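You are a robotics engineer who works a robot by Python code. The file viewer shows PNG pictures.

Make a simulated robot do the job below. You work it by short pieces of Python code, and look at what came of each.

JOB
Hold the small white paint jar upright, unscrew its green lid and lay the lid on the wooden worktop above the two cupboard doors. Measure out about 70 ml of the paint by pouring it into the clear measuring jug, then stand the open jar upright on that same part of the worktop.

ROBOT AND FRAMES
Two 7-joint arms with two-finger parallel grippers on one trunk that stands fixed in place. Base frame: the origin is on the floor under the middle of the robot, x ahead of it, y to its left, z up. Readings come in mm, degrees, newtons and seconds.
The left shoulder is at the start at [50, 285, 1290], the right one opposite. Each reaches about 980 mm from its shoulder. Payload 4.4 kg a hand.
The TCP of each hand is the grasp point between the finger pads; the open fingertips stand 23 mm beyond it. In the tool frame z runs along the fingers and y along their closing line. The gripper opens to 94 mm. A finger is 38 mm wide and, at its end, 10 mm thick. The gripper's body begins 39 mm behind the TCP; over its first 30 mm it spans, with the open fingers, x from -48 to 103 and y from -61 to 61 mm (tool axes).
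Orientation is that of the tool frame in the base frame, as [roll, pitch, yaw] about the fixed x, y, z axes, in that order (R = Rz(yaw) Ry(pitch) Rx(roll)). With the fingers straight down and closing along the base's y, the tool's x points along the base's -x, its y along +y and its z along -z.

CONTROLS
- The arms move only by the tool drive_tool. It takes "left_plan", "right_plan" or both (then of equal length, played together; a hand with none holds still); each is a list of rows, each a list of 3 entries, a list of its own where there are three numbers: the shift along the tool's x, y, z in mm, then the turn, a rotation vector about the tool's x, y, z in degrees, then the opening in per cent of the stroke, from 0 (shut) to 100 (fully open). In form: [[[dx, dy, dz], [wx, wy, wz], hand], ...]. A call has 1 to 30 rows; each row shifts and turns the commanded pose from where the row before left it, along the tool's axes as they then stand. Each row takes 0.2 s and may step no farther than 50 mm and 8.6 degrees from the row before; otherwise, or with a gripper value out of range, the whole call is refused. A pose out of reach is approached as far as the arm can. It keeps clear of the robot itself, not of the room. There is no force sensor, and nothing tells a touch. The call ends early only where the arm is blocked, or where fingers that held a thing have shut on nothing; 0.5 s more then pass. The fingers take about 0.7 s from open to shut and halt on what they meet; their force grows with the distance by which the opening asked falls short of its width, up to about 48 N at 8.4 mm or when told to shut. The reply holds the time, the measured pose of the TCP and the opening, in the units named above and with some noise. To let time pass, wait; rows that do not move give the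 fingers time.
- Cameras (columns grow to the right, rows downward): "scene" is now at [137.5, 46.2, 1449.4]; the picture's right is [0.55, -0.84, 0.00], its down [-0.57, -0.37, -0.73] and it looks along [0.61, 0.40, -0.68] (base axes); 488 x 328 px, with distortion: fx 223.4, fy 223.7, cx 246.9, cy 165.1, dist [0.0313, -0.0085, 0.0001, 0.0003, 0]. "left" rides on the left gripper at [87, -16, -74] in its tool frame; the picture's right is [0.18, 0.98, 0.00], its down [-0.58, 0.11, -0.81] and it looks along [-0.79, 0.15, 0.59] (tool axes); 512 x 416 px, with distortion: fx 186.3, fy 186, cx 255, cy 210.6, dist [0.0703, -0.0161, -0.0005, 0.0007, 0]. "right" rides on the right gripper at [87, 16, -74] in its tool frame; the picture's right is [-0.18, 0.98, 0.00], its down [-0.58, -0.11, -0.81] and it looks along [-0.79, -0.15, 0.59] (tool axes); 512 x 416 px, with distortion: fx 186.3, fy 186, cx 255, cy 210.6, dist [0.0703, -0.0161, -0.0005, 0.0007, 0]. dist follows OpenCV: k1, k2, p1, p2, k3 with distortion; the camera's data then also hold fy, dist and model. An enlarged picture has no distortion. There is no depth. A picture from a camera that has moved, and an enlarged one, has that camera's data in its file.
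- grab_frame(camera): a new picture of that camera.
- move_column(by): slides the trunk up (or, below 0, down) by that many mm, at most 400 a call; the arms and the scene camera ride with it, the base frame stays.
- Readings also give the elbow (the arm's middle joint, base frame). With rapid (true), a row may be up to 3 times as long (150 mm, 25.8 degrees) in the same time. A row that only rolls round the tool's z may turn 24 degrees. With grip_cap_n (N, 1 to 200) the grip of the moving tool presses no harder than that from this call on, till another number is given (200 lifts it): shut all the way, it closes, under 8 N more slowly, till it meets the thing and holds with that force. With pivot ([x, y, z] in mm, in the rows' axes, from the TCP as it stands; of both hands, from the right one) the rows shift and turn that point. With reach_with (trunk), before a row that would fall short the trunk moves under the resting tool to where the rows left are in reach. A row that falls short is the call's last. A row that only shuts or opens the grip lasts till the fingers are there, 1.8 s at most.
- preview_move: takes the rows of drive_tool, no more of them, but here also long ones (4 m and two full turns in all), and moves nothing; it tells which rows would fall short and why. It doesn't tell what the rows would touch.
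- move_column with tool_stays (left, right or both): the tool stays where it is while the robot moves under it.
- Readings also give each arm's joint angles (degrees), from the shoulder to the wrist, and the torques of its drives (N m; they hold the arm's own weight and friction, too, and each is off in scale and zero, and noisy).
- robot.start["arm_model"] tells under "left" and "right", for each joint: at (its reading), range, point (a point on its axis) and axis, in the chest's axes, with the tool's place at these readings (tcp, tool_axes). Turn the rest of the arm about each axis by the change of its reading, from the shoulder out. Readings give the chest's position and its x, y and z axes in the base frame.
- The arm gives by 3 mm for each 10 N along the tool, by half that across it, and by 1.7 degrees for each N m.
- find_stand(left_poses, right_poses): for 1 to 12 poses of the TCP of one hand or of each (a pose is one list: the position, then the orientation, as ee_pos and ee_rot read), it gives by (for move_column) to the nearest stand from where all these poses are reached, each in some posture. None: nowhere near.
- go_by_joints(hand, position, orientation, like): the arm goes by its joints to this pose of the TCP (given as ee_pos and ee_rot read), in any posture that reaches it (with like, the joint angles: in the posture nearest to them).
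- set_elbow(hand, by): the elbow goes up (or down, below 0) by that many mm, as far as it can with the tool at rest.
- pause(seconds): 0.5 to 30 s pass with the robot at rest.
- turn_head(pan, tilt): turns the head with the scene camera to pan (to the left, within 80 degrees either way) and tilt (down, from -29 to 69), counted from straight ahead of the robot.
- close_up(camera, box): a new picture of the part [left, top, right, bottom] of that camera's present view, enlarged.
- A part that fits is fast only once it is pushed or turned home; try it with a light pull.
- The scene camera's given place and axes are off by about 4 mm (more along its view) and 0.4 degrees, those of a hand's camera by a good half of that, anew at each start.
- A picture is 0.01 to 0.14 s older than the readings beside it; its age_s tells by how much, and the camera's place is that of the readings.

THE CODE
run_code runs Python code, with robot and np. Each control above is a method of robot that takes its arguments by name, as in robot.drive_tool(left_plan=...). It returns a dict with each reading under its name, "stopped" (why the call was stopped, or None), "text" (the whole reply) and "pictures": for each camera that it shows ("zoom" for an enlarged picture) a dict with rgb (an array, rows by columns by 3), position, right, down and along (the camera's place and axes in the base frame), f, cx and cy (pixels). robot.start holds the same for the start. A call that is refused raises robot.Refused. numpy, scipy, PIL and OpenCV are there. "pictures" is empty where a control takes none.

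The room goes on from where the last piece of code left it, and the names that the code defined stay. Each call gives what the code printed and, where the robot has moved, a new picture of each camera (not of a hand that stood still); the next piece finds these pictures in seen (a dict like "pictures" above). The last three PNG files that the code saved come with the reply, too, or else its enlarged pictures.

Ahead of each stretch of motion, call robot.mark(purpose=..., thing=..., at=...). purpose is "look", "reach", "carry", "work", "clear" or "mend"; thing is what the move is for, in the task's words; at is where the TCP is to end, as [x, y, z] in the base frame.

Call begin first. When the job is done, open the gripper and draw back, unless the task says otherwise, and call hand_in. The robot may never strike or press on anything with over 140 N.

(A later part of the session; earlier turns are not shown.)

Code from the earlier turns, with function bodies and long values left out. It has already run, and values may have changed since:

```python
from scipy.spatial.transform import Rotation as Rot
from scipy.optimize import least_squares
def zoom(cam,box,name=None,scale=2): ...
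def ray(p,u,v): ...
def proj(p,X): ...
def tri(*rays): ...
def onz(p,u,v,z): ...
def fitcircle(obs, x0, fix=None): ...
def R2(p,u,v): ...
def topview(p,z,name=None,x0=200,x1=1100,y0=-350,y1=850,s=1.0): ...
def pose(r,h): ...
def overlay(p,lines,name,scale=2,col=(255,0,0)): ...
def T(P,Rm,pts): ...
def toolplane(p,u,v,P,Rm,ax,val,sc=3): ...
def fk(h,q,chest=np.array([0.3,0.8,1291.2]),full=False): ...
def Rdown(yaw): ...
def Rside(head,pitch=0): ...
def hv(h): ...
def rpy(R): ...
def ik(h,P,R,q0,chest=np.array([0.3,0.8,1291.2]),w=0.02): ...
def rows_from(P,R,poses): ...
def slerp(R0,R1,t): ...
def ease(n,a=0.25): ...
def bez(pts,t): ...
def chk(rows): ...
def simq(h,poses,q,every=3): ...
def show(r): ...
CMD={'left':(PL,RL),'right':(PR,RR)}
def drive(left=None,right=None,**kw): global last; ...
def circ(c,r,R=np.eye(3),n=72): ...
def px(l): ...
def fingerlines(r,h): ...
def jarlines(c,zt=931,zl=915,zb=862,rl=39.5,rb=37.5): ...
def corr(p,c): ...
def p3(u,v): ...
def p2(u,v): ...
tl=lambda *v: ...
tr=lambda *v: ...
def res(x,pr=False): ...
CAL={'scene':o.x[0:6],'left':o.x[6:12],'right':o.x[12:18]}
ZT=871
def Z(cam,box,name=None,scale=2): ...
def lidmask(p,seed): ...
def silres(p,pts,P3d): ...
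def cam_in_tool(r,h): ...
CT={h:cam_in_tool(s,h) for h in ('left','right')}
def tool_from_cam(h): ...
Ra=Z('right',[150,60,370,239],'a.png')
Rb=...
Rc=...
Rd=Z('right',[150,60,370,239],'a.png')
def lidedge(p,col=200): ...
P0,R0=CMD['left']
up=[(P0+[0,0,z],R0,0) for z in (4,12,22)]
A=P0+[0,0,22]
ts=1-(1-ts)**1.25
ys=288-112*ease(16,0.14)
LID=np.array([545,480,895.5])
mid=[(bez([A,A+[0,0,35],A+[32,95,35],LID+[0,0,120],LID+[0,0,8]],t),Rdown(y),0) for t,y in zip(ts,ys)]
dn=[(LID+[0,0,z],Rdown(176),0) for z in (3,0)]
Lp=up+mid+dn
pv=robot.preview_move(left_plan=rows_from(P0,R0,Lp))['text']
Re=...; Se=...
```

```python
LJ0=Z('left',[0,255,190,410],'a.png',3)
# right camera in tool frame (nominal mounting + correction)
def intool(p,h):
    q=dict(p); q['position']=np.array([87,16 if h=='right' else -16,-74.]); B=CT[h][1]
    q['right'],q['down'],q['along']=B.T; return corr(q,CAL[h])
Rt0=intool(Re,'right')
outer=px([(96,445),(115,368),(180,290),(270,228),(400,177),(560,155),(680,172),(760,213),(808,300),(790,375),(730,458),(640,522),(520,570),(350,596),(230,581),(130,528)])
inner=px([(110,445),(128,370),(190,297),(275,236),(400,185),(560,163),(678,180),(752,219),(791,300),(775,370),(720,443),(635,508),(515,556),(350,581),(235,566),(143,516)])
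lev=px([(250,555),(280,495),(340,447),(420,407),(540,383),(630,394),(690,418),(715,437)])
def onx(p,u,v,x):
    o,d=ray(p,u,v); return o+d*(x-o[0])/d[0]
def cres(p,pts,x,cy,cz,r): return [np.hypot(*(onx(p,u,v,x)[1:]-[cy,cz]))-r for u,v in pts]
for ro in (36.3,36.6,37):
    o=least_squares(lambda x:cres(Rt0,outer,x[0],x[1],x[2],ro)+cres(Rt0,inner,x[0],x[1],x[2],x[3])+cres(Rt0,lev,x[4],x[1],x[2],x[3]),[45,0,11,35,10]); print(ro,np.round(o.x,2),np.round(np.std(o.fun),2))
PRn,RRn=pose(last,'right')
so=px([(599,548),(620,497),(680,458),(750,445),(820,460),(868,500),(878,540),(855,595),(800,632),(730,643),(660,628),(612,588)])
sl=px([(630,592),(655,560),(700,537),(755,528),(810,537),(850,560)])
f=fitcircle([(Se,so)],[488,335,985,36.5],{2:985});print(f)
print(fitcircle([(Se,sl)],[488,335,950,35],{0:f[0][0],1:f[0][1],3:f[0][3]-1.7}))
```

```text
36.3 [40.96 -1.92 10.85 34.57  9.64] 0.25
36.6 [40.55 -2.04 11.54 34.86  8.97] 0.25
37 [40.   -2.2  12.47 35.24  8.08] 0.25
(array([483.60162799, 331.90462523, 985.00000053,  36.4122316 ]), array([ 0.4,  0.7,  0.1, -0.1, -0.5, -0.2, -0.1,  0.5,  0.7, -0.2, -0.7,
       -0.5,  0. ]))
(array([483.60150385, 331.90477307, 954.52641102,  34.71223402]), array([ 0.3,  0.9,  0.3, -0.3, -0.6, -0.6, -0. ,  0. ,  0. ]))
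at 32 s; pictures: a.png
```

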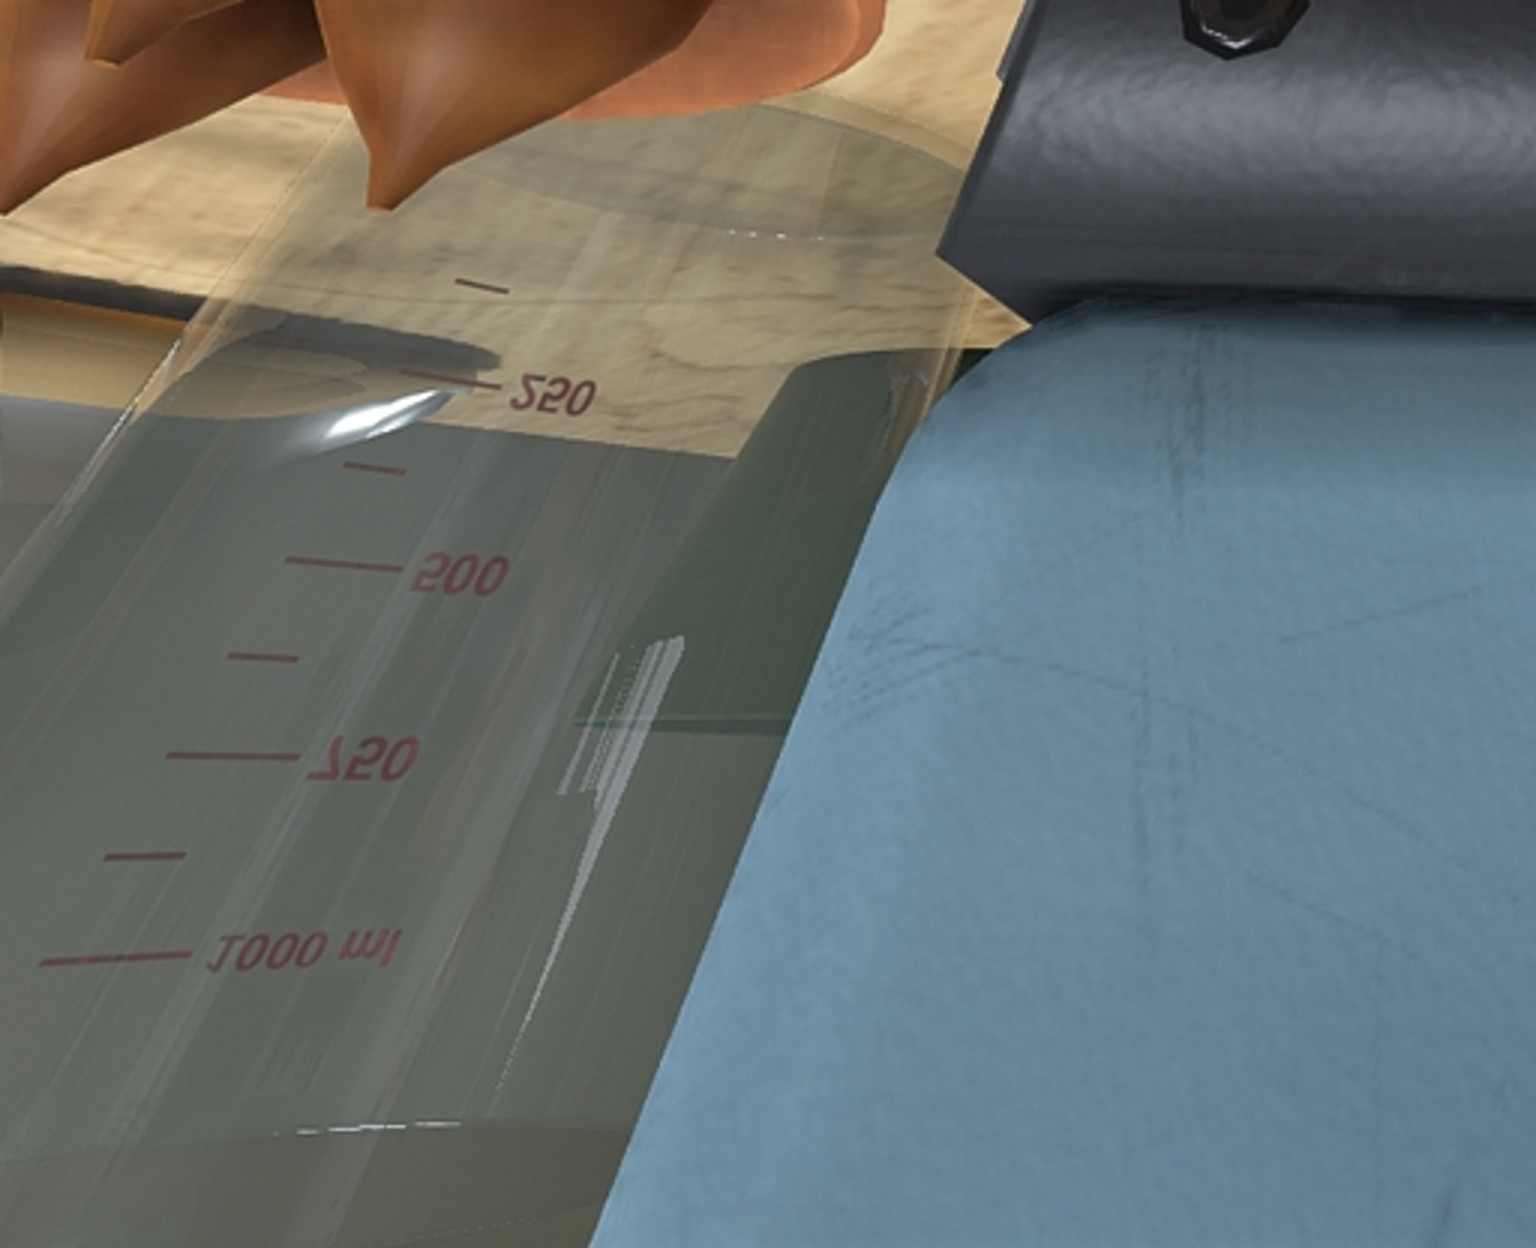

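```python
SJ=Z('scene',[245,98,331,156])
jb2=px([(284,540),(305,575),(360,610),(440,626),(505,617),(550,593),(570,560)])
jt2=px([(284,160),(305,115),(470,66),(520,70),(590,92),(650,135),(680,195),(300,205),(350,245),(420,274)])
print('base',fitcircle([(SJ,jb2)],[785,250,ZT,50],{2:ZT}))
for z in (1008,1012,1016): print('top',fitcircle([(SJ,jt2)],[785,250,z,60],{2:z}))
print('tick250',tri(ray(SJ,*p2(592,423)),ray(LJ0,*p3(501,387))),'tick500',tri(ray(SJ,*p2(612,352)),ray(LJ0,*p3(403,569))))
RI=34.8
def vrem(th,H=57.5,r=RI):
    u=np.linspace(-r,r,2001); w=2*np.sqrt(np.maximum(r*r-u*u,0))
    return np.trapezoid(w*np.clip(H-(r-u)*np.tan(np.radians(th)),0,None),u)/1000
for H_ in (56,57.5,59):
    V0=np.pi*RI**2*(H_-31.5)/1000
    print(H_,round(V0,1),[(th,round(float(V0-vrem(th,H_)),1)) for th in (40,45,50,55,60,63,66,69,72)])
LIP=np.array([40.5,-1.0,11.3+36.5])
def pourpose(lip,hd,th):
    R=Rside(hd,th); return np.array(lip)-R@LIP,R
JUG=np.array([783,252.,0])
for hd in (35,45,55,65,75):
  for back in (10,25):
    q=last['right_joint angles']; out=[]
    for th in (0,20,40,55,66,72,78):
        q,e=ik('right',*pourpose(JUG-hv(hd)*back+[0,0,1050],hd,th),q); out.append((th,round(float(e),1),int(q[1]),int(q[3]),int(q[5])))
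    print(hd,back,out)
```

```text
base (array([785.75246215, 253.02801387, 871.00000005,  49.95807458]), array([-0.1,  0.2, -0.1, -0.2, -0. ,  0.4, -0.2,  0. ]))
top (array([ 793.93393491,  256.18061482, 1008.00000079,   60.15321711]), array([-0.1, -0.5,  0. ,  0.9,  0.2, -1.3,  0.4,  0.1, -0.3,  0.5,  0. ]))
top (array([ 787.86303991,  254.22344947, 1012.00000078,   59.59458937]), array([-0.1, -0.4,  0. ,  0.9,  0.2, -1.3,  0.4,  0.1, -0.3,  0.5,  0. ]))
top (array([ 781.79214462,  252.26628403, 1016.00000077,   59.03596166]), array([-0.1, -0.4,  0. ,  0.9,  0.2, -1.3,  0.4,  0.1, -0.3,  0.5,  0. ]))
tick250 (array([818.04533079, 211.30418001, 908.24798661]), [1.9577934589604806, 1.9577934589607044]) tick500 (array([818.8936418 , 209.98649613, 938.26421186]), [1.3230538378622556, 1.323053837862452])
56 93.2 [(40, -8.8), (45, 9.7), (50, 26.0), (55, 40.1), (60, 52.3), (63, 58.8), (66, 64.7), (69, 70.1), (72, 75.0)]
57.5 98.9 [(40, -8.8), (45, 10.4), (50, 27.5), (55, 42.5), (60, 55.4), (63, 62.3), (66, 68.5), (69, 74.3), (72, 79.5)]
59 104.6 [(40, -8.7), (45, 11.0), (50, 29.0), (55, 44.7), (60, 58.4), (63, 65.6), (66, 72.3), (69, 78.4), (72, 83.9)]
35 10 [(0, 0.0, -12, 55, -15), (20, 0.0, -5, 63, -35), (40, 0.0, -7, 61, -53), (55, 0.0, -12, 53, -66), (66, 0.0, -17, 42, -75), (72, 0.0, -21, 33, -78), (78, 8.8, -21, 28, -74)]
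35 25 [(0, 0.0, -9, 60, -18), (20, 0.0, -3, 67, -37), (40, 0.0, -5, 65, -55), (55, 0.0, -10, 58, -68), (66, 0.0, -15, 48, -76), (72, 0.0, -18, 41, -81), (78, 0.0, -21, 31, -81)]
45 10 [(0, 0.0, -8, 54, -5), (20, 0.0, -1, 62, -21), (40, 0.0, -3, 60, -34), (55, 0.0, -8, 52, -50), (66, 0.0, -14, 41, -62), (72, 3.0, -18, 34, -66), (78, 13.7, -20, 29, -71)]
45 25 [(0, 0.0, -5, 59, -8), (20, 0.0, 0, 66, -23), (40, 0.0, -1, 65, -34), (55, 0.0, -5, 57, -50), (66, 0.0, -10, 47, -62), (72, 0.0, -14, 40, -68), (78, 5.9, -18, 33, -73)]
55 10 [(0, 0.0, -9, 50, 10), (20, 0.0, -11, 59, 33), (40, 0.0, -11, 57, 55), (55, 0.0, -15, 49, 69), (66, 0.0, -19, 38, 77), (72, 0.0, -21, 29, 78), (78, 8.8, -21, 24, 73)]
55 25 [(0, 0.0, -5, 55, 8), (20, 0.0, 0, 63, -8), (40, 0.1, 0, 61, -30), (55, 3.3, -5, 55, -43), (66, 14.2, -9, 49, -56), (72, 21.4, -11, 45, -62), (78, 29.6, -14, 41, -68)]
65 10 [(0, 0.0, -10, 43, 25), (20, 0.0, 0, 52, 12), (40, 0.0, -5, 51, 23), (55, 0.0, -11, 44, 39), (66, 0.0, -17, 32, 54), (72, 0.1, -21, 21, 66), (78, 12.6, -21, 22, 73)]
65 25 [(0, 0.0, -7, 47, 24), (20, 0.0, 1, 56, 10), (40, 0.0, -3, 55, 19), (55, 0.0, -9, 49, 36), (66, 0.0, -15, 39, 50), (72, 0.0, -19, 31, 59), (78, 2.4, -21, 21, 75)]
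75 10 [(0, 0.0, -13, 30, 41), (20, 0.0, -4, 42, 33), (40, 0.0, -5, 42, 41), (55, 0.0, -11, 35, 54), (66, 0.0, -19, 22, 65), (72, 7.1, -21, 18, 70), (78, 18.6, -21, 20, 72)]
75 25 [(0, 0.0, -10, 35, 40), (20, 0.0, -2, 46, 33), (40, 0.0, -2, 47, 41), (55, 0.0, -7, 40, 53), (66, 0.0, -14, 30, 64), (72, 0.0, -20, 20, 70), (78, 9.6, -21, 19, 75)]
at 32 s; pictures: 094_zoom.png
```

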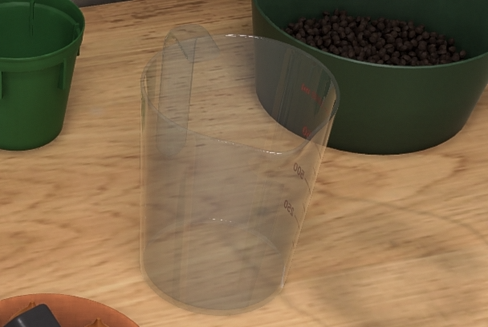

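```python
JUG=np.array([785.8,253.,0]); ZR=1013.5
AX=np.array([40.5,-0.5,11.3])
def liptool(phi):  # phi>0: toward the hand's left
    return AX+36.5*np.array([0,-np.sin(np.radians(phi)),np.cos(np.radians(phi))])
def pourpose(lip,hd,phi,th):
    R=Rot.from_rotvec(hv(hd+phi+90)*np.radians(th)).as_matrix()@Rside(hd); return np.array(lip)-R@liptool(phi),R
def lipz(th): return ZR+9+60*np.cos(np.radians(th))
def approach(hd,phi,back,n=22,th1=36):
    P1,R1=CMD['right']; L0=P1+R1@liptool(phi); L1=JUG-hv(hd+phi)*back+[0,0,lipz(th1)]
    out=[]
    for i,t in enumerate(ease(n,0.25)):
        u=np.clip(((i+1)/n-0.55)/0.45,0,1)
        out.append((*pourpose(bez([L0,L0+[20,-20,120],L1-hv(hd+phi)*130+[0,0,40],L1],t),90+(hd-90)*t,phi,th1*u*u*(2-u)),0))
    return out,L1
for hd,phi in ((80,-35),(70,-35),(35,35),(30,25)):
    Rp,L1=approach(hd,phi,15)
    tilt=[(*pourpose([L1[0],L1[1],lipz(th)],hd,phi,th),0) for th in (42,48,54,60,66,72,78,84)]
    print(hd,phi,chk(rows_from(*CMD['right'],Rp)))
    simq('right',Rp+tilt,last['right_joint angles'],4)
    print(robot.preview_move(right_plan=rows_from(*CMD['right'],Rp+tilt))['text'])
```

```text
80 -35 (22, np.float64(24.2), np.float64(4.85))
0 [ 36. -11. -66.  64. -61.  27. -91.] 0.0 elbow [ 296. -186.  964.]
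4 [ 40.  -7. -69.  70. -62.  23. -83.] 0.0 elbow [ 324. -212.  980.]
8 [ 47.  -0. -68.  75. -61.  22. -75.] 0.0 elbow [ 361. -262. 1009.]
12 [ 50.   3. -62.  71. -58.  29. -76.] 0.0 elbow [ 377. -286. 1026.]
16 [ 60.   3. -68.  60. -58.  33. -62.] 0.0 elbow [ 419. -285. 1089.]
20 [ 71.  -3. -78.  48. -60.  41. -42.] 0.0 elbow [ 448. -242. 1161.]
24 [ 79. -10. -85.  36. -59.  58. -26.] 0.0 elbow [ 454. -194. 1215.]
28 [ 83. -22. -90.  13. -57.  77. -19.] 21.0 elbow [ 429. -108. 1244.]
29 [ 83. -22. -90.  13. -59.  78. -14.] 33.4 elbow [ 429. -108. 1245.]
right hand would fall short: row 28, 29, 30 (row 28: joint 2 at its end (1 is at the shoulder); short by 3.0 mm and 5.0 degrees; no clear posture reaches the last pose from here; with reach_with the robot looks for a place from which the rows are in reach)
70 -35 (22, np.float64(22.4), np.float64(4.9))
0 [ 36. -11. -66.  64. -61.  27. -91.] 0.0 elbow [ 296. -186.  964.]
4 [ 40.  -7. -69.  71. -63.  21. -82.] 0.0 elbow [ 324. -213.  980.]
8 [ 48.   0. -72.  77. -63.  15. -72.] 0.0 elbow [ 366. -266. 1014.]
12 [ 51.   4. -68.  75. -61.  17. -70.] 0.0 elbow [ 381. -293. 1031.]
16 [ 64.   5. -79.  67. -60.  16. -51.] 0.0 elbow [ 430. -301. 1112.]
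20 [ 77.  -1. -93.  56. -57.  23. -28.] 0.0 elbow [ 460. -260. 1198.]
24 [ 84.  -6. -98.  46. -53.  43. -13.] 0.0 elbow [ 463. -217. 1245.]
28 [ 83. -22. -91.  15. -58.  73.  -9.] 7.0 elbow [ 429. -108. 1243.]
29 [ 83. -22. -90.  15. -59.  75.  -5.] 19.9 elbow [ 429. -108. 1244.]
right hand would fall short: row 30 (row 30: joint 2 at its end (1 is at the shoulder); short by 5.0 mm and 6.0 degrees; no clear posture reaches the last pose from here; with reach_with the robot looks for a place from which the rows are in reach)
35 35 (22, np.float64(29.2), np.float64(5.43))
0 [ 36. -11. -66.  64. -61.  27. -91.] 0.0 elbow [ 296. -187.  964.]
4 [ 41.  -5. -72.  73. -64.  13. -79.] 0.0 elbow [ 328. -225.  981.]
8 [  36.   -3.  -58.   82. -114.   16.  -35.] 0.0 elbow [ 307. -249.  960.]
12 [  34.   -5.  -44.   79. -130.   20.  -28.] 0.0 elbow [ 297. -236.  954.]
16 [  36.  -14.  -31.   72. -160.   31.  -20.] 0.0 elbow [ 301. -171.  973.]
20 [  88.   -5. -112.   64. -156.   34.   70.] 0.0 elbow [ 467. -232. 1271.]
24 [  95.  -11. -117.   58. -121.   42.   36.] 0.0 elbow [ 459. -187. 1315.]
28 [  92.  -21. -116.   40. -104.   61.    5.] 0.0 elbow [ 436. -116. 1297.]
29 [  82.  -22.  -90.   34. -131.   73.   -5.] 3.8 elbow [ 428. -108. 1237.]
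right hand would fall short: row 30 (row 30: joint 2, 7 at its end (1 is at the shoulder); short by 6.0 mm and 6.0 degrees; another posture of the arm reaches the last pose; with reach_with the robot looks for a place from which the rows are in reach)
30 25 (22, np.float64(26.3), np.float64(5.62))
0 [ 36. -11. -66.  64. -61.  27. -91.] 0.0 elbow [ 295. -187.  964.]
4 [ 41.  -5. -73.  74. -64.  12. -78.] 0.0 elbow [ 330. -226.  983.]
8 [  31.   -6.  -53.   83. -124.   19.  -33.] 0.0 elbow [ 273. -225.  939.]
12 [  27.  -10.  -38.   83. -142.   23.  -27.] 0.0 elbow [ 252. -196.  933.]
16 [  29.  -22.  -22.   75. -163.   34.  -28.] 11.3 elbow [ 256. -120.  963.]
20 [ 104.  -17. -139.   65. -144.   30.  101.] 0.0 elbow [ 440. -150. 1373.]
24 [ 105.  -20. -136.   56.  -94.   36.   46.] 0.0 elbow [ 432. -130. 1376.]
28 [  83.  -22.  -90.   34. -121.   75.    8.] 4.6 elbow [ 430. -108. 1246.]
29 [  83.  -22.  -90.   34. -121.   77.    5.] 18.7 elbow [ 429. -108. 1246.]
right hand would fall short: row 30 (row 30: joint 2, 7 at its end (1 is at the shoulder); short by 5.0 mm and 6.0 degrees; no clear posture reaches the last pose from here; it does with the tool turned by [22.0, -17.0, 13.0] degrees about the base axes; with reach_with the robot looks for a place from which the rows are in reach)
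at 32 s; pictures: scene
```

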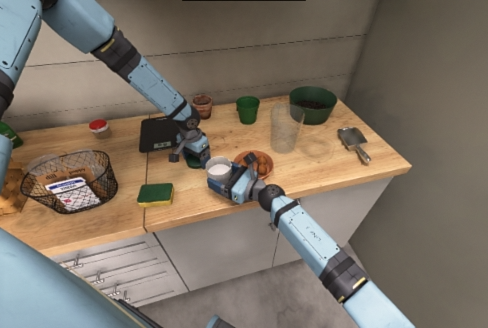

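```python
HD,PHI,BACK=70,-30,17
print('spout',onz(SJ,*p2(570,302),ZR)-JUG)
Rp,L1=approach(HD,PHI,BACK,22,34)
def jarpts(P,R):
    t=np.linspace(0,2*np.pi,36); 
    return np.concatenate([T(P,R,np.c_[x+0*t,AX[1]+36.5*np.cos(t),AX[2]+36.5*np.sin(t)]) for x in (-20,0,20,40.5)])
def handpts(P,R):
    return T(P,R,[[x,y,z] for x in (-19,19) for y in (-50,50) for z in (23,-10,-39)]+[[-48,y,z] for y in (-15,15) for z in (-44,-82)]+[[-27,y,z] for y in (-47,47) for z in (-39,-95)])
def clr(P,R):
    X=np.r_[jarpts(P,R),handpts(P,R)]; d=np.hypot(*(X[:,:2]-JUG[:2]).T)-72; return round(float(np.min(np.hypot(np.maximum(d,0),np.maximum(X[:,2]-ZR,0)))),1)
print([clr(p,r) for p,r,g in Rp],[clr(*pourpose([L1[0],L1[1],lipz(th)],HD,PHI,th)) for th in (42,50,60,70,78)])
tilt=[(*pourpose([L1[0],L1[1],lipz(th)],HD,PHI,th),0) for th in (42,48,54,60,66,72,75,78)]
pvR=robot.preview_move(right_plan=rows_from(*CMD['right'],Rp+tilt))['text'];print(pvR)
D=LID-[0,0,1.5]; W=np.array([535,445,1075.])
Lup=[(bez([D,D+[0,0,110],W],t),Rdown(176-41*np.clip((t-0.12)/0.88,0,1)),100) for t in ease(10,0.3)]
Lrel=[(D,Rdown(176),0),(D,Rdown(176),100)]
pvL=robot.preview_move(left_plan=rows_from(*CMD['left'],Lrel+Lup))['text'];print(pvL)
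if 'every row' in pvL:
    robot.mark(purpose='clear',thing='the green lid, lying on the worktop',at=W.tolist())
    drive(left=Lrel+Lup)
    LJ1=Z('left',[205,175,305,256],'a.png'); SJ1=Z('scene',[255,118,315,158],'b.png')
    if 'every row' in pvR and last['stopped'] is None and min(clr(p,r) for p,r,g in Rp)>6:
        robot.mark(purpose='carry',thing='the open paint jar, over the measuring jug',at=np.round(Rp[-1][0]).tolist())
        drive(right=Rp)
        Rf=Z('right',[150,60,370,239],'c.png')
```

```text
spout [ -50.99106751  -48.16794174 1013.5       ]
[177.5, 176.6, 174.6, 171.0, 164.8, 155.6, 143.1, 128.9, 111.3, 93.9, 77.4, 62.2, 48.9, 38.4, 30.1, 23.0, 13.9, 10.2, 8.0, 6.9, 7.1, 8.6] [8.6, 8.7, 8.8, 9.0, 9.8]
right hand would fall short: row 30 (row 30: joint 2 at its end (1 is at the shoulder); short by 4.0 mm and 3.0 degrees; no clear posture reaches the last pose from here; it does with the tool turned by [19.0, -18.0, -15.0] degrees about the base axes; with reach_with the robot looks for a place from which the rows are in reach)
every row is in reach
left (12, np.float64(28.4), np.float64(6.66))
t 35.0 stopped None
left [535.5, 446.3, 1074.2] [-179.9, -0.1, 135.1] gap 93.6 
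   q [-43.3, 131.6, 16.2, 108.0, 113.1, -51.0, -13.4] 
   tq [19.04, 10.54, 7.98, -3.86, 0.09, -0.04, -0.08] elbow [257.8, 595.8, 1482.0]
right [488.1, 324.9, 939.7] [169.7, -90.0, 100.4] gap 72.5 
   q [35.6, -11.0, -65.8, 63.7, -60.7, 27.5, -91.7] 
   tq [22.65, -13.67, 6.06, 10.68, 0.67, 0.19, 0.09] elbow [294.7, -187.9, 963.3]
chest [0.0, 0.4, 1290.3]
left err [ 0.5  1.3 -0.8] [-0.    0.14  0.1 ]
right err [-0.4 -1.6 -0.3] [-0.   0.   0.1]
at 35 s; pictures: scene, right, left, a.png, b.png
```

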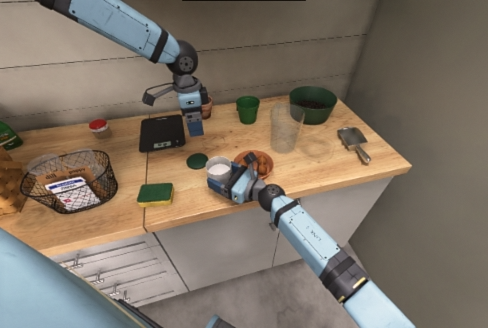

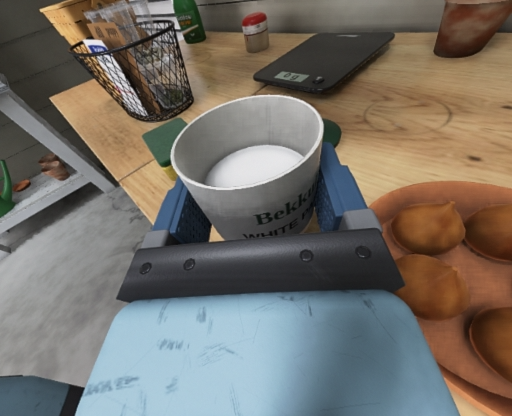

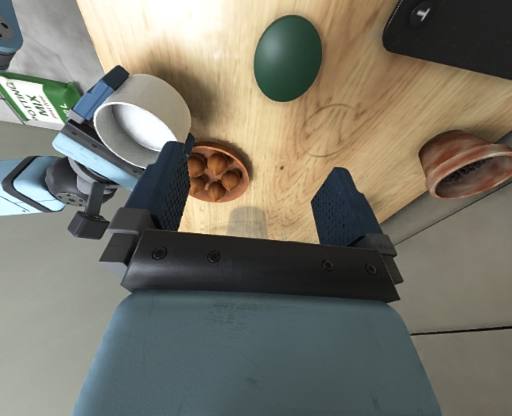

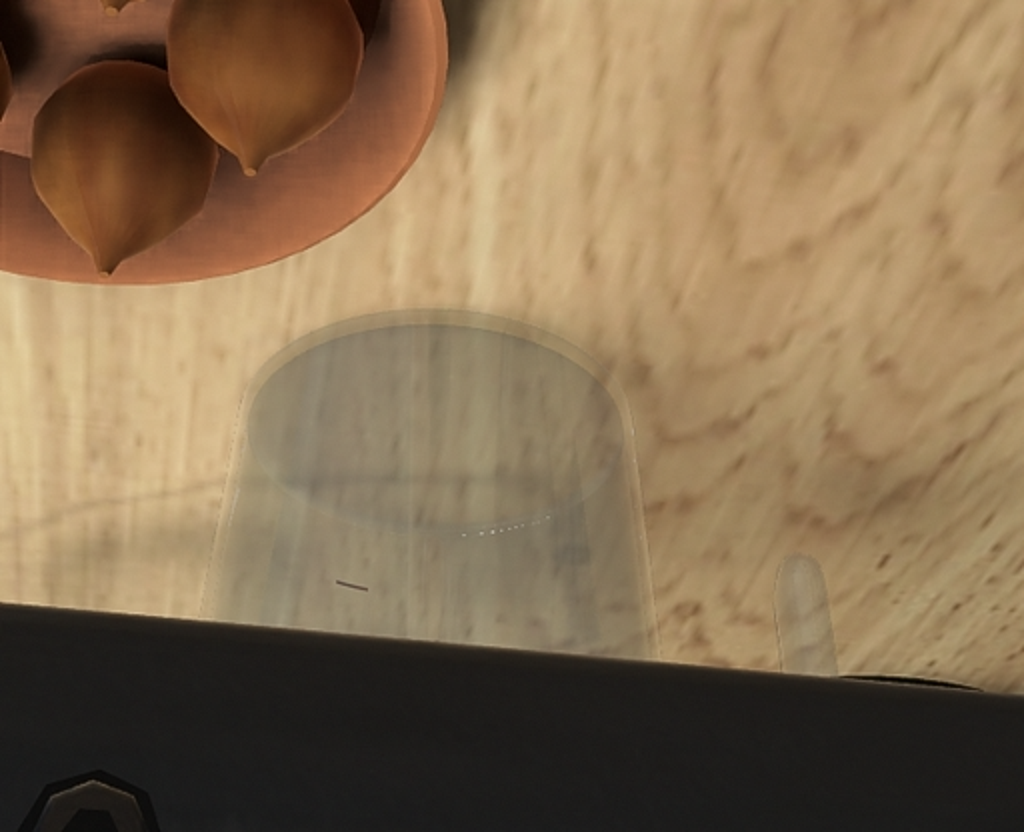

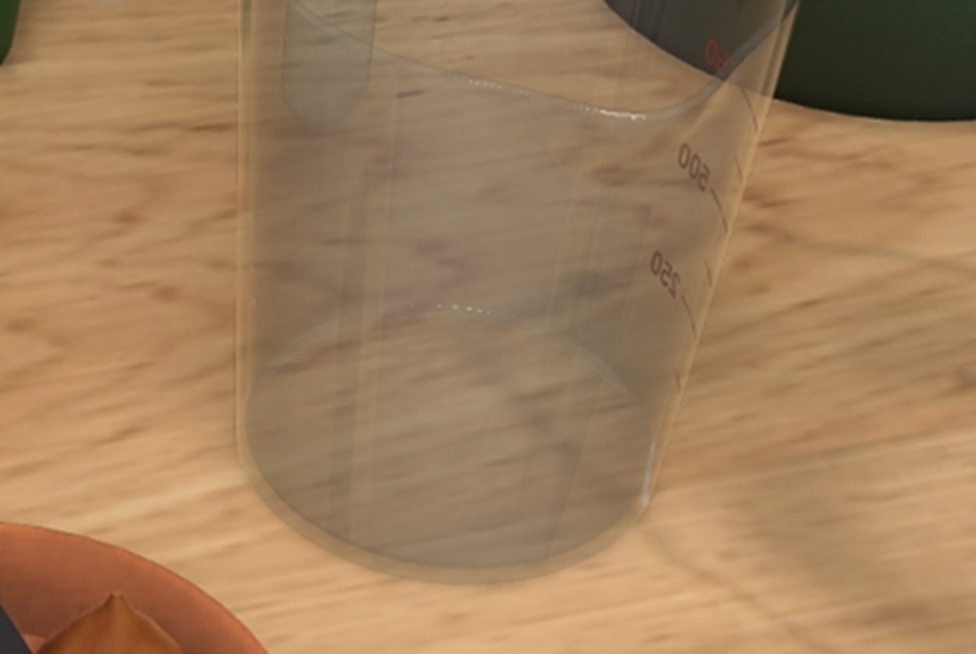

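```python
print('base',fitcircle([(LJ1,px([(245,400),(275,358),(340,322),(430,307),(520,321),(590,355),(628,405)]))],[785,250,ZT,50],{2:ZT}))
floorL=px([(248,425),(268,378),(330,340),(430,323),(520,336),(585,368),(618,410),(623,450),(548,517),(500,531),(463,535),(350,520),(285,485)])
print('floor',fitcircle([(LJ1,floorL)],[785,250,ZT+3,50],{2:ZT+3}))
Ljar0=Z('left',[80,62,210,168],'a.png')
Re2=Z('right',[150,60,370,239])
pvR=robot.preview_move(right_plan=rows_from(*CMD['right'],Rp+tilt[:-1]))['text'];print(pvR)
PLw,RLw=pose(last,'left')
LP=np.r_[handpts(PLw,RLw),T(PLw,RLw,[[0,61,23],[0,61,-40]])]
print('dist to left',min(np.min(np.linalg.norm(np.r_[jarpts(p,r),handpts(p,r)][:,None]-LP[None],axis=2)) for p,r,g in Rp))
if 'every row' in pvR:
    robot.mark(purpose='carry',thing='the open paint jar, over the measuring jug',at=np.round(Rp[-1][0]).tolist())
    drive(right=Rp)
    Rf=Z('right',[150,60,370,239],'b.png')
    Pn,Rn=pose(last,'right'); lip=Pn+Rn@liptool(PHI)
    Sf=Z('scene',[215,70,350,161]); overlay(Sf,[circ(JUG+[0,0,ZR],59.4),circ(JUG+[0,0,ZT],50),([lip,[lip[0],lip[1],ZT]],(0,255,0))],'c.png')
```

```text
base (array([779.16920479, 251.8533983 , 871.00000028,  49.02237415]), array([ 0.4, -0.5, -0.2,  0.5, -0. , -0.2, -0. ,  0. ]))
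floor (array([779.48948292, 251.51425565, 874.0000005 ,  47.62795826]), array([ 0.4,  0.2, -0. ,  0.1,  0.1, -0.1, -0.5,  0.1,  0. ,  0.4,  0.3,
       -0.3, -0.7,  0. ]))
every row is in reach
dist to left 48.4264750624171
right (22, np.float64(23.3), np.float64(4.63))
t 39.9 stopped None
left [535.3, 446.5, 1073.7] [-179.9, -0.1, 135.3] gap 93.6 
   q [-43.5, 131.6, 16.2, 107.9, 113.1, -50.8, -13.3] 
   tq [19.69, 9.91, 8.42, -2.98, 0.09, -0.01, -0.05] elbow [259.2, 594.7, 1484.1]
right [730.0, 196.9, 1064.2] [-149.8, -55.8, 39.6] gap 72.5 
   q [79.6, -0.7, -95.2, 55.5, -57.6, 25.2, -25.4] 
   tq [34.63, -1.87, 11.54, 1.1, 0.32, -0.76, -0.12] elbow [461.3, -259.9, 1213.6]
chest [-0.2, 0.3, 1291.7]
left err [ 0.3  1.5 -1.3] [-0.    0.14  0.3 ]
right err [-0.1 -1.4 -0.2] [-0.04  0.23 -0.23]
at 41 s; pictures: scene, right, a.png, b.png, c.png
```

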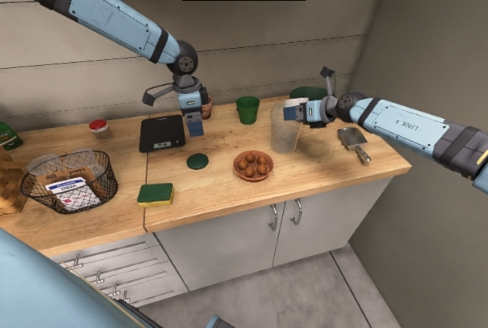

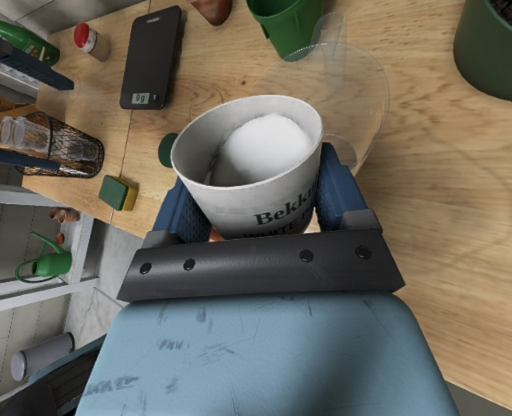

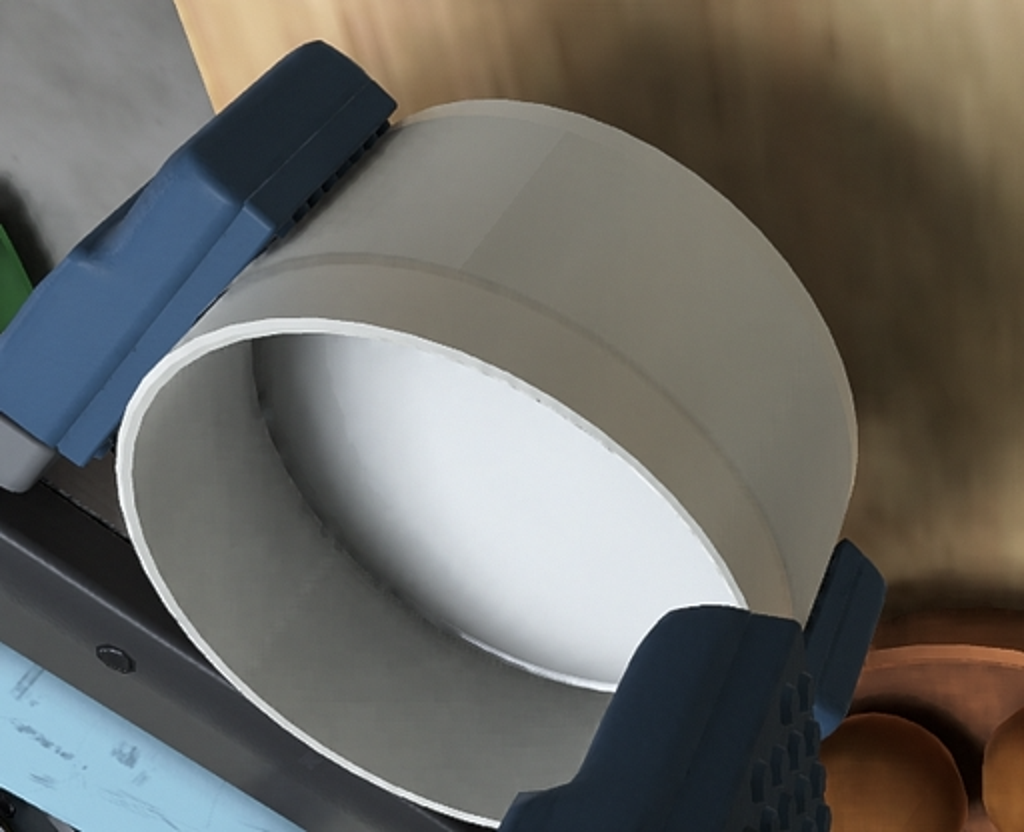

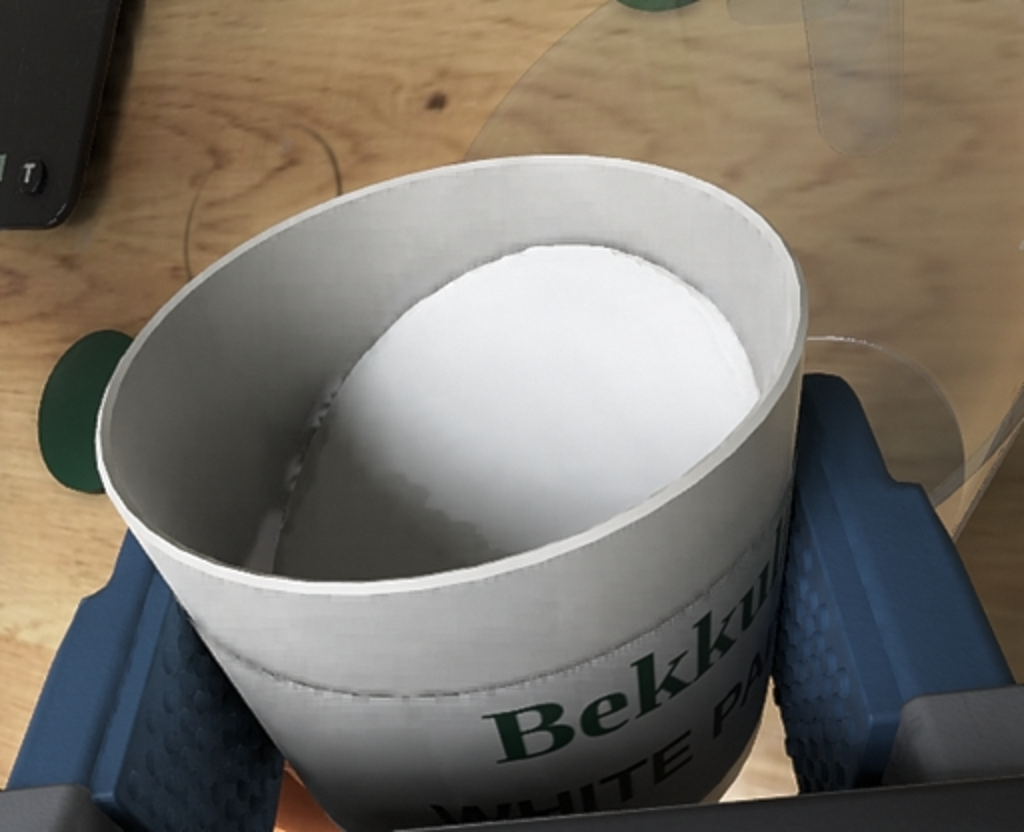

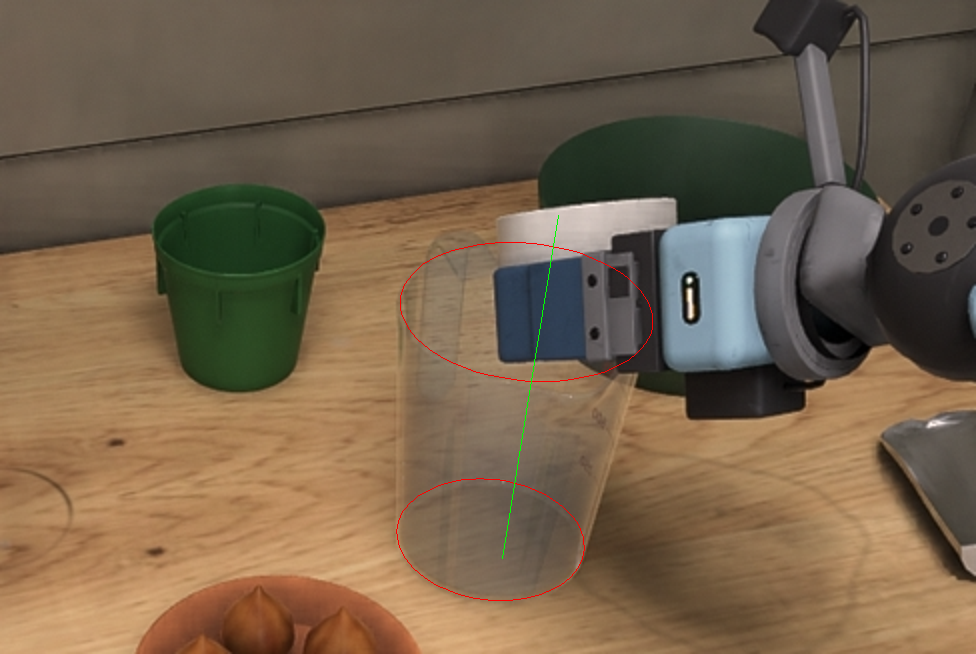

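```python
Rg=Z('right',[230,10,440,181]); overlay(Rg,[circ(JUG+[0,0,ZR],59.4),circ(JUG+[0,0,ZT+3],48),([lip,[lip[0],lip[1],ZT]],(0,255,0))],'a.png')
```

```text
at 43 s; pictures: a.png
```

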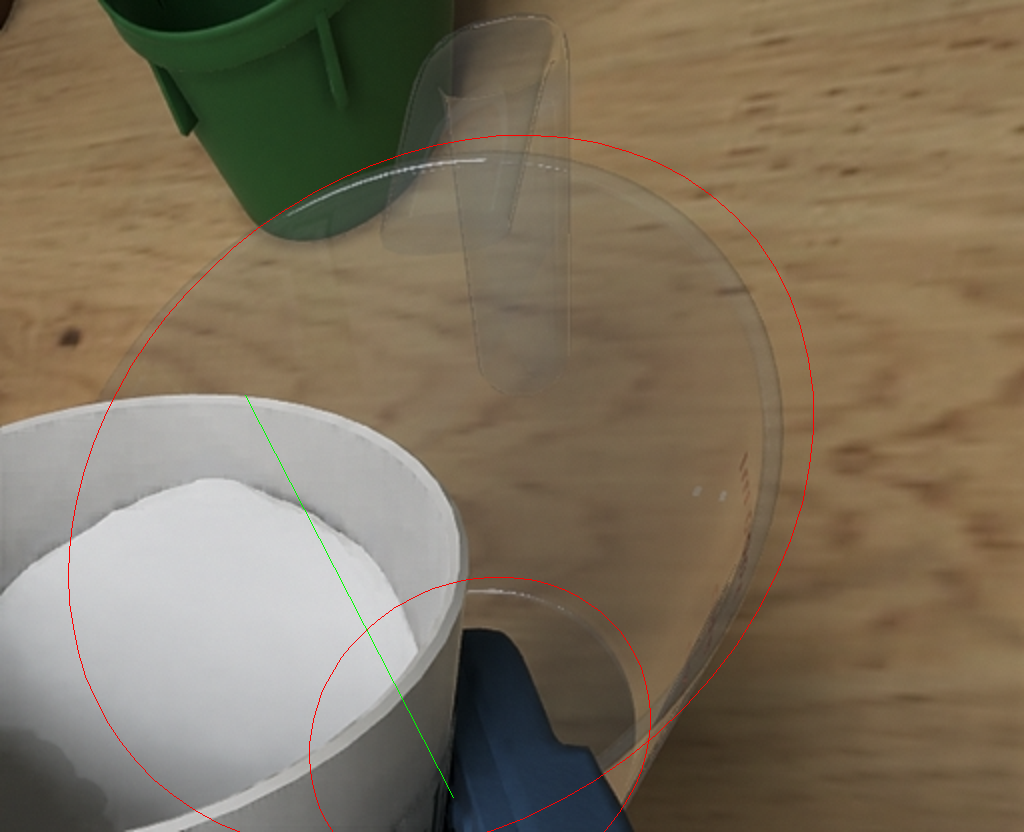

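```python
TH=34
def tip(to,n,a=0.2):
    global TH
    ps=[(*pourpose([L1[0],L1[1],lipz(th)+2*min(1,(th-34)/6)],HD,PHI,th),0) for th in TH+(to-TH)*ease(n,a)]
    drive(right=ps); TH=to
robot.mark(purpose='work',thing='the paint, poured into the measuring jug',at=np.round(pourpose([L1[0],L1[1],lipz(67)+2],HD,PHI,67)[0]).tolist())
tip(56,18)
Rh=Z('right',[150,60,370,239],'b.png'); LJ2=Z('left',[205,175,305,256],'a.png'); Sh=Z('scene',[230,80,350,161],'c.png')
```

```text
right (18, np.float64(1.2), np.float64(1.52))
t 46.4 stopped None
left [535.3, 446.5, 1073.8] [-179.8, -0.1, 135.3] gap 93.6 
   q [-43.5, 131.6, 16.2, 107.9, 113.1, -50.8, -13.3] 
   tq [18.58, 11.21, 8.95, -3.53, 0.04, -0.01, -0.08] elbow [259.2, 594.7, 1484.1]
right [732.4, 197.4, 1072.9] [-149.8, -34.0, 39.9] gap 72.5 
   q [85.6, -7.3, -100.1, 44.3, -53.2, 46.4, -13.5] 
   tq [35.39, -0.92, 8.88, -0.7, 0.59, -0.53, 0.0] elbow [461.3, -213.9, 1255.2]
chest [-0.2, 0.3, 1291.7]
left err [ 0.3  1.5 -1.2] [-0.07  0.21  0.3 ]
right err [ 1.2 -1.9 -0.7] [0.13 0.11 0.01]
at 48 s; pictures: scene, right, b.png, a.png, c.png
```

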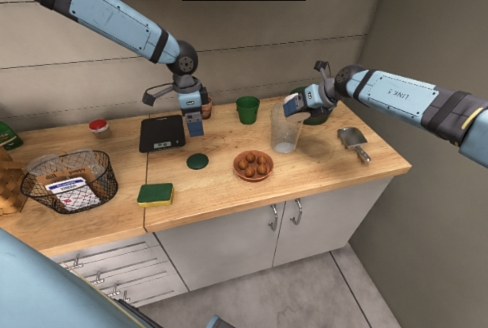

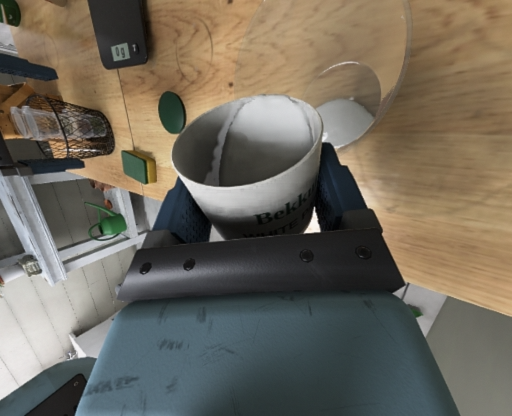

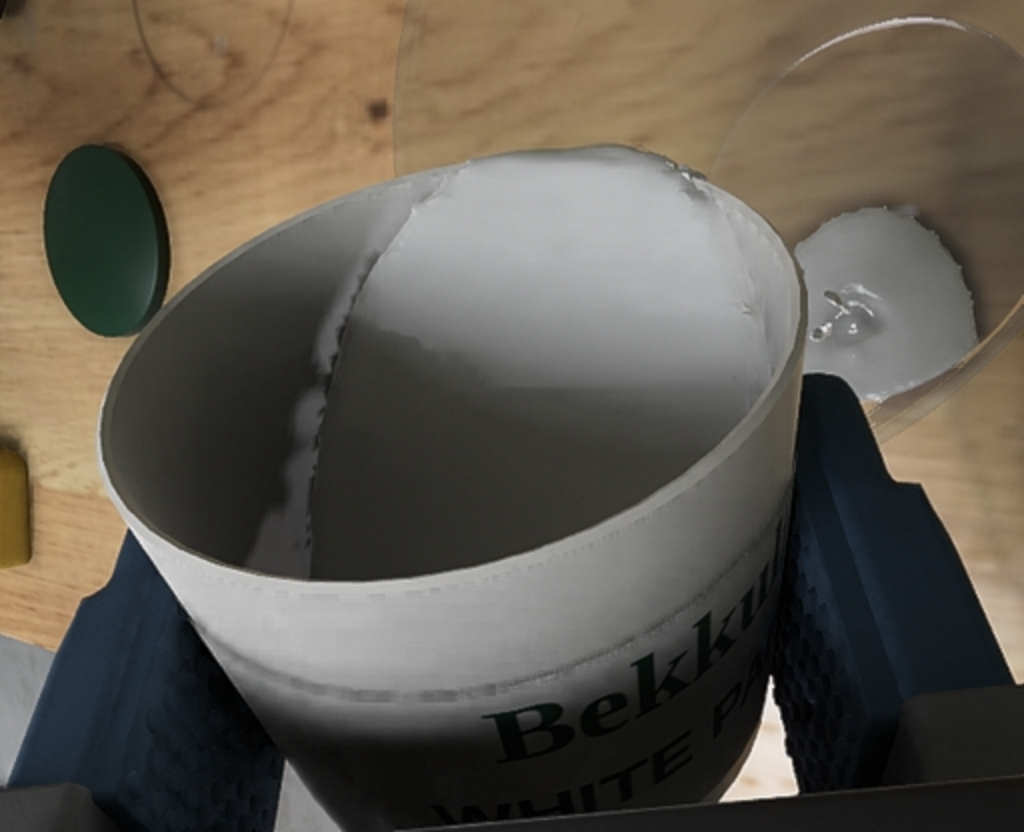

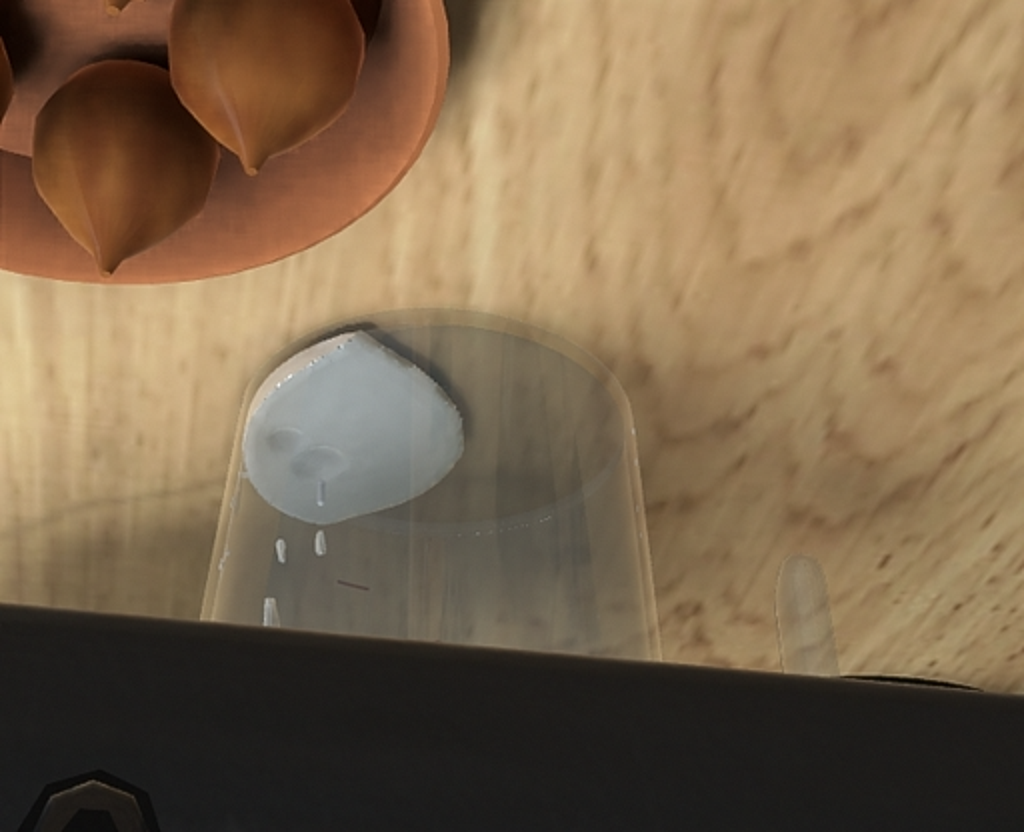

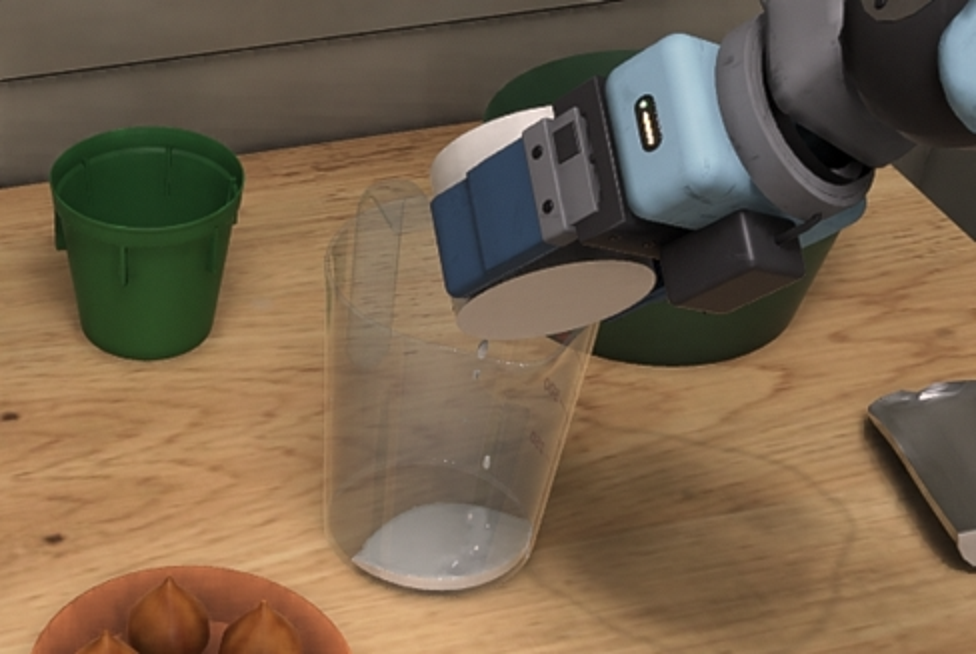

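```python
JC=np.array([781.,252.,0])
def poseP(L,hd,th): return (*pourpose([L[0],L[1],lipz(th)+2],hd,PHI,th),0)
HD2=48; L2_=JC+hv(HD2+PHI)*14
mv=[poseP(L1+(L2_-L1)*t,HD+(HD2-HD)*t,56+7*t*t) for t in ease(9,0.3)]
pv=robot.preview_move(right_plan=rows_from(*CMD['right'],mv+[poseP(L2_,HD2,th) for th in (66,69,72,74,76,78)]))['text'];print(pv)
import re
first=99 if 'every row' in pv else int(re.search(r'row (\d+)',pv).group(1))
if first>10:
    drive(right=mv); L1=L2_;HD=HD2;TH=63
LJ3=Z('left',[205,175,305,256],'a.png'); Rh=Z('right',[160,20,420,231],'b.png');  Sh=Z('scene',[230,90,350,171],'c.png')
```

```text
every row is in reach
right (9, np.float64(5.8), np.float64(3.77))
t 53.1 stopped None
left [535.5, 446.3, 1073.8] [-179.9, -0.1, 135.3] gap 93.6 
   q [-43.5, 131.6, 16.2, 107.9, 113.1, -50.8, -13.3] 
   tq [18.94, 9.86, 8.34, -2.89, 0.02, -0.07, -0.07] elbow [259.2, 594.7, 1484.1]
right [740.7, 230.3, 1073.2] [-150.0, -27.3, 17.9] gap 72.3 
   q [90.1, -14.1, -110.9, 40.6, -56.9, 39.5, 18.0] 
   tq [35.46, 0.59, 7.46, -2.96, 0.25, -0.67, -0.06] elbow [452.6, -166.9, 1286.9]
chest [-0.0, 0.1, 1291.7]
left err [ 0.5  1.3 -1.2] [-0.    0.14  0.3 ]
right err [-1.3 -2.6 -1.2] [ 0.09 -0.29 -0.1 ]
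at 54 s; pictures: scene, right, a.png, b.png, c.png
```

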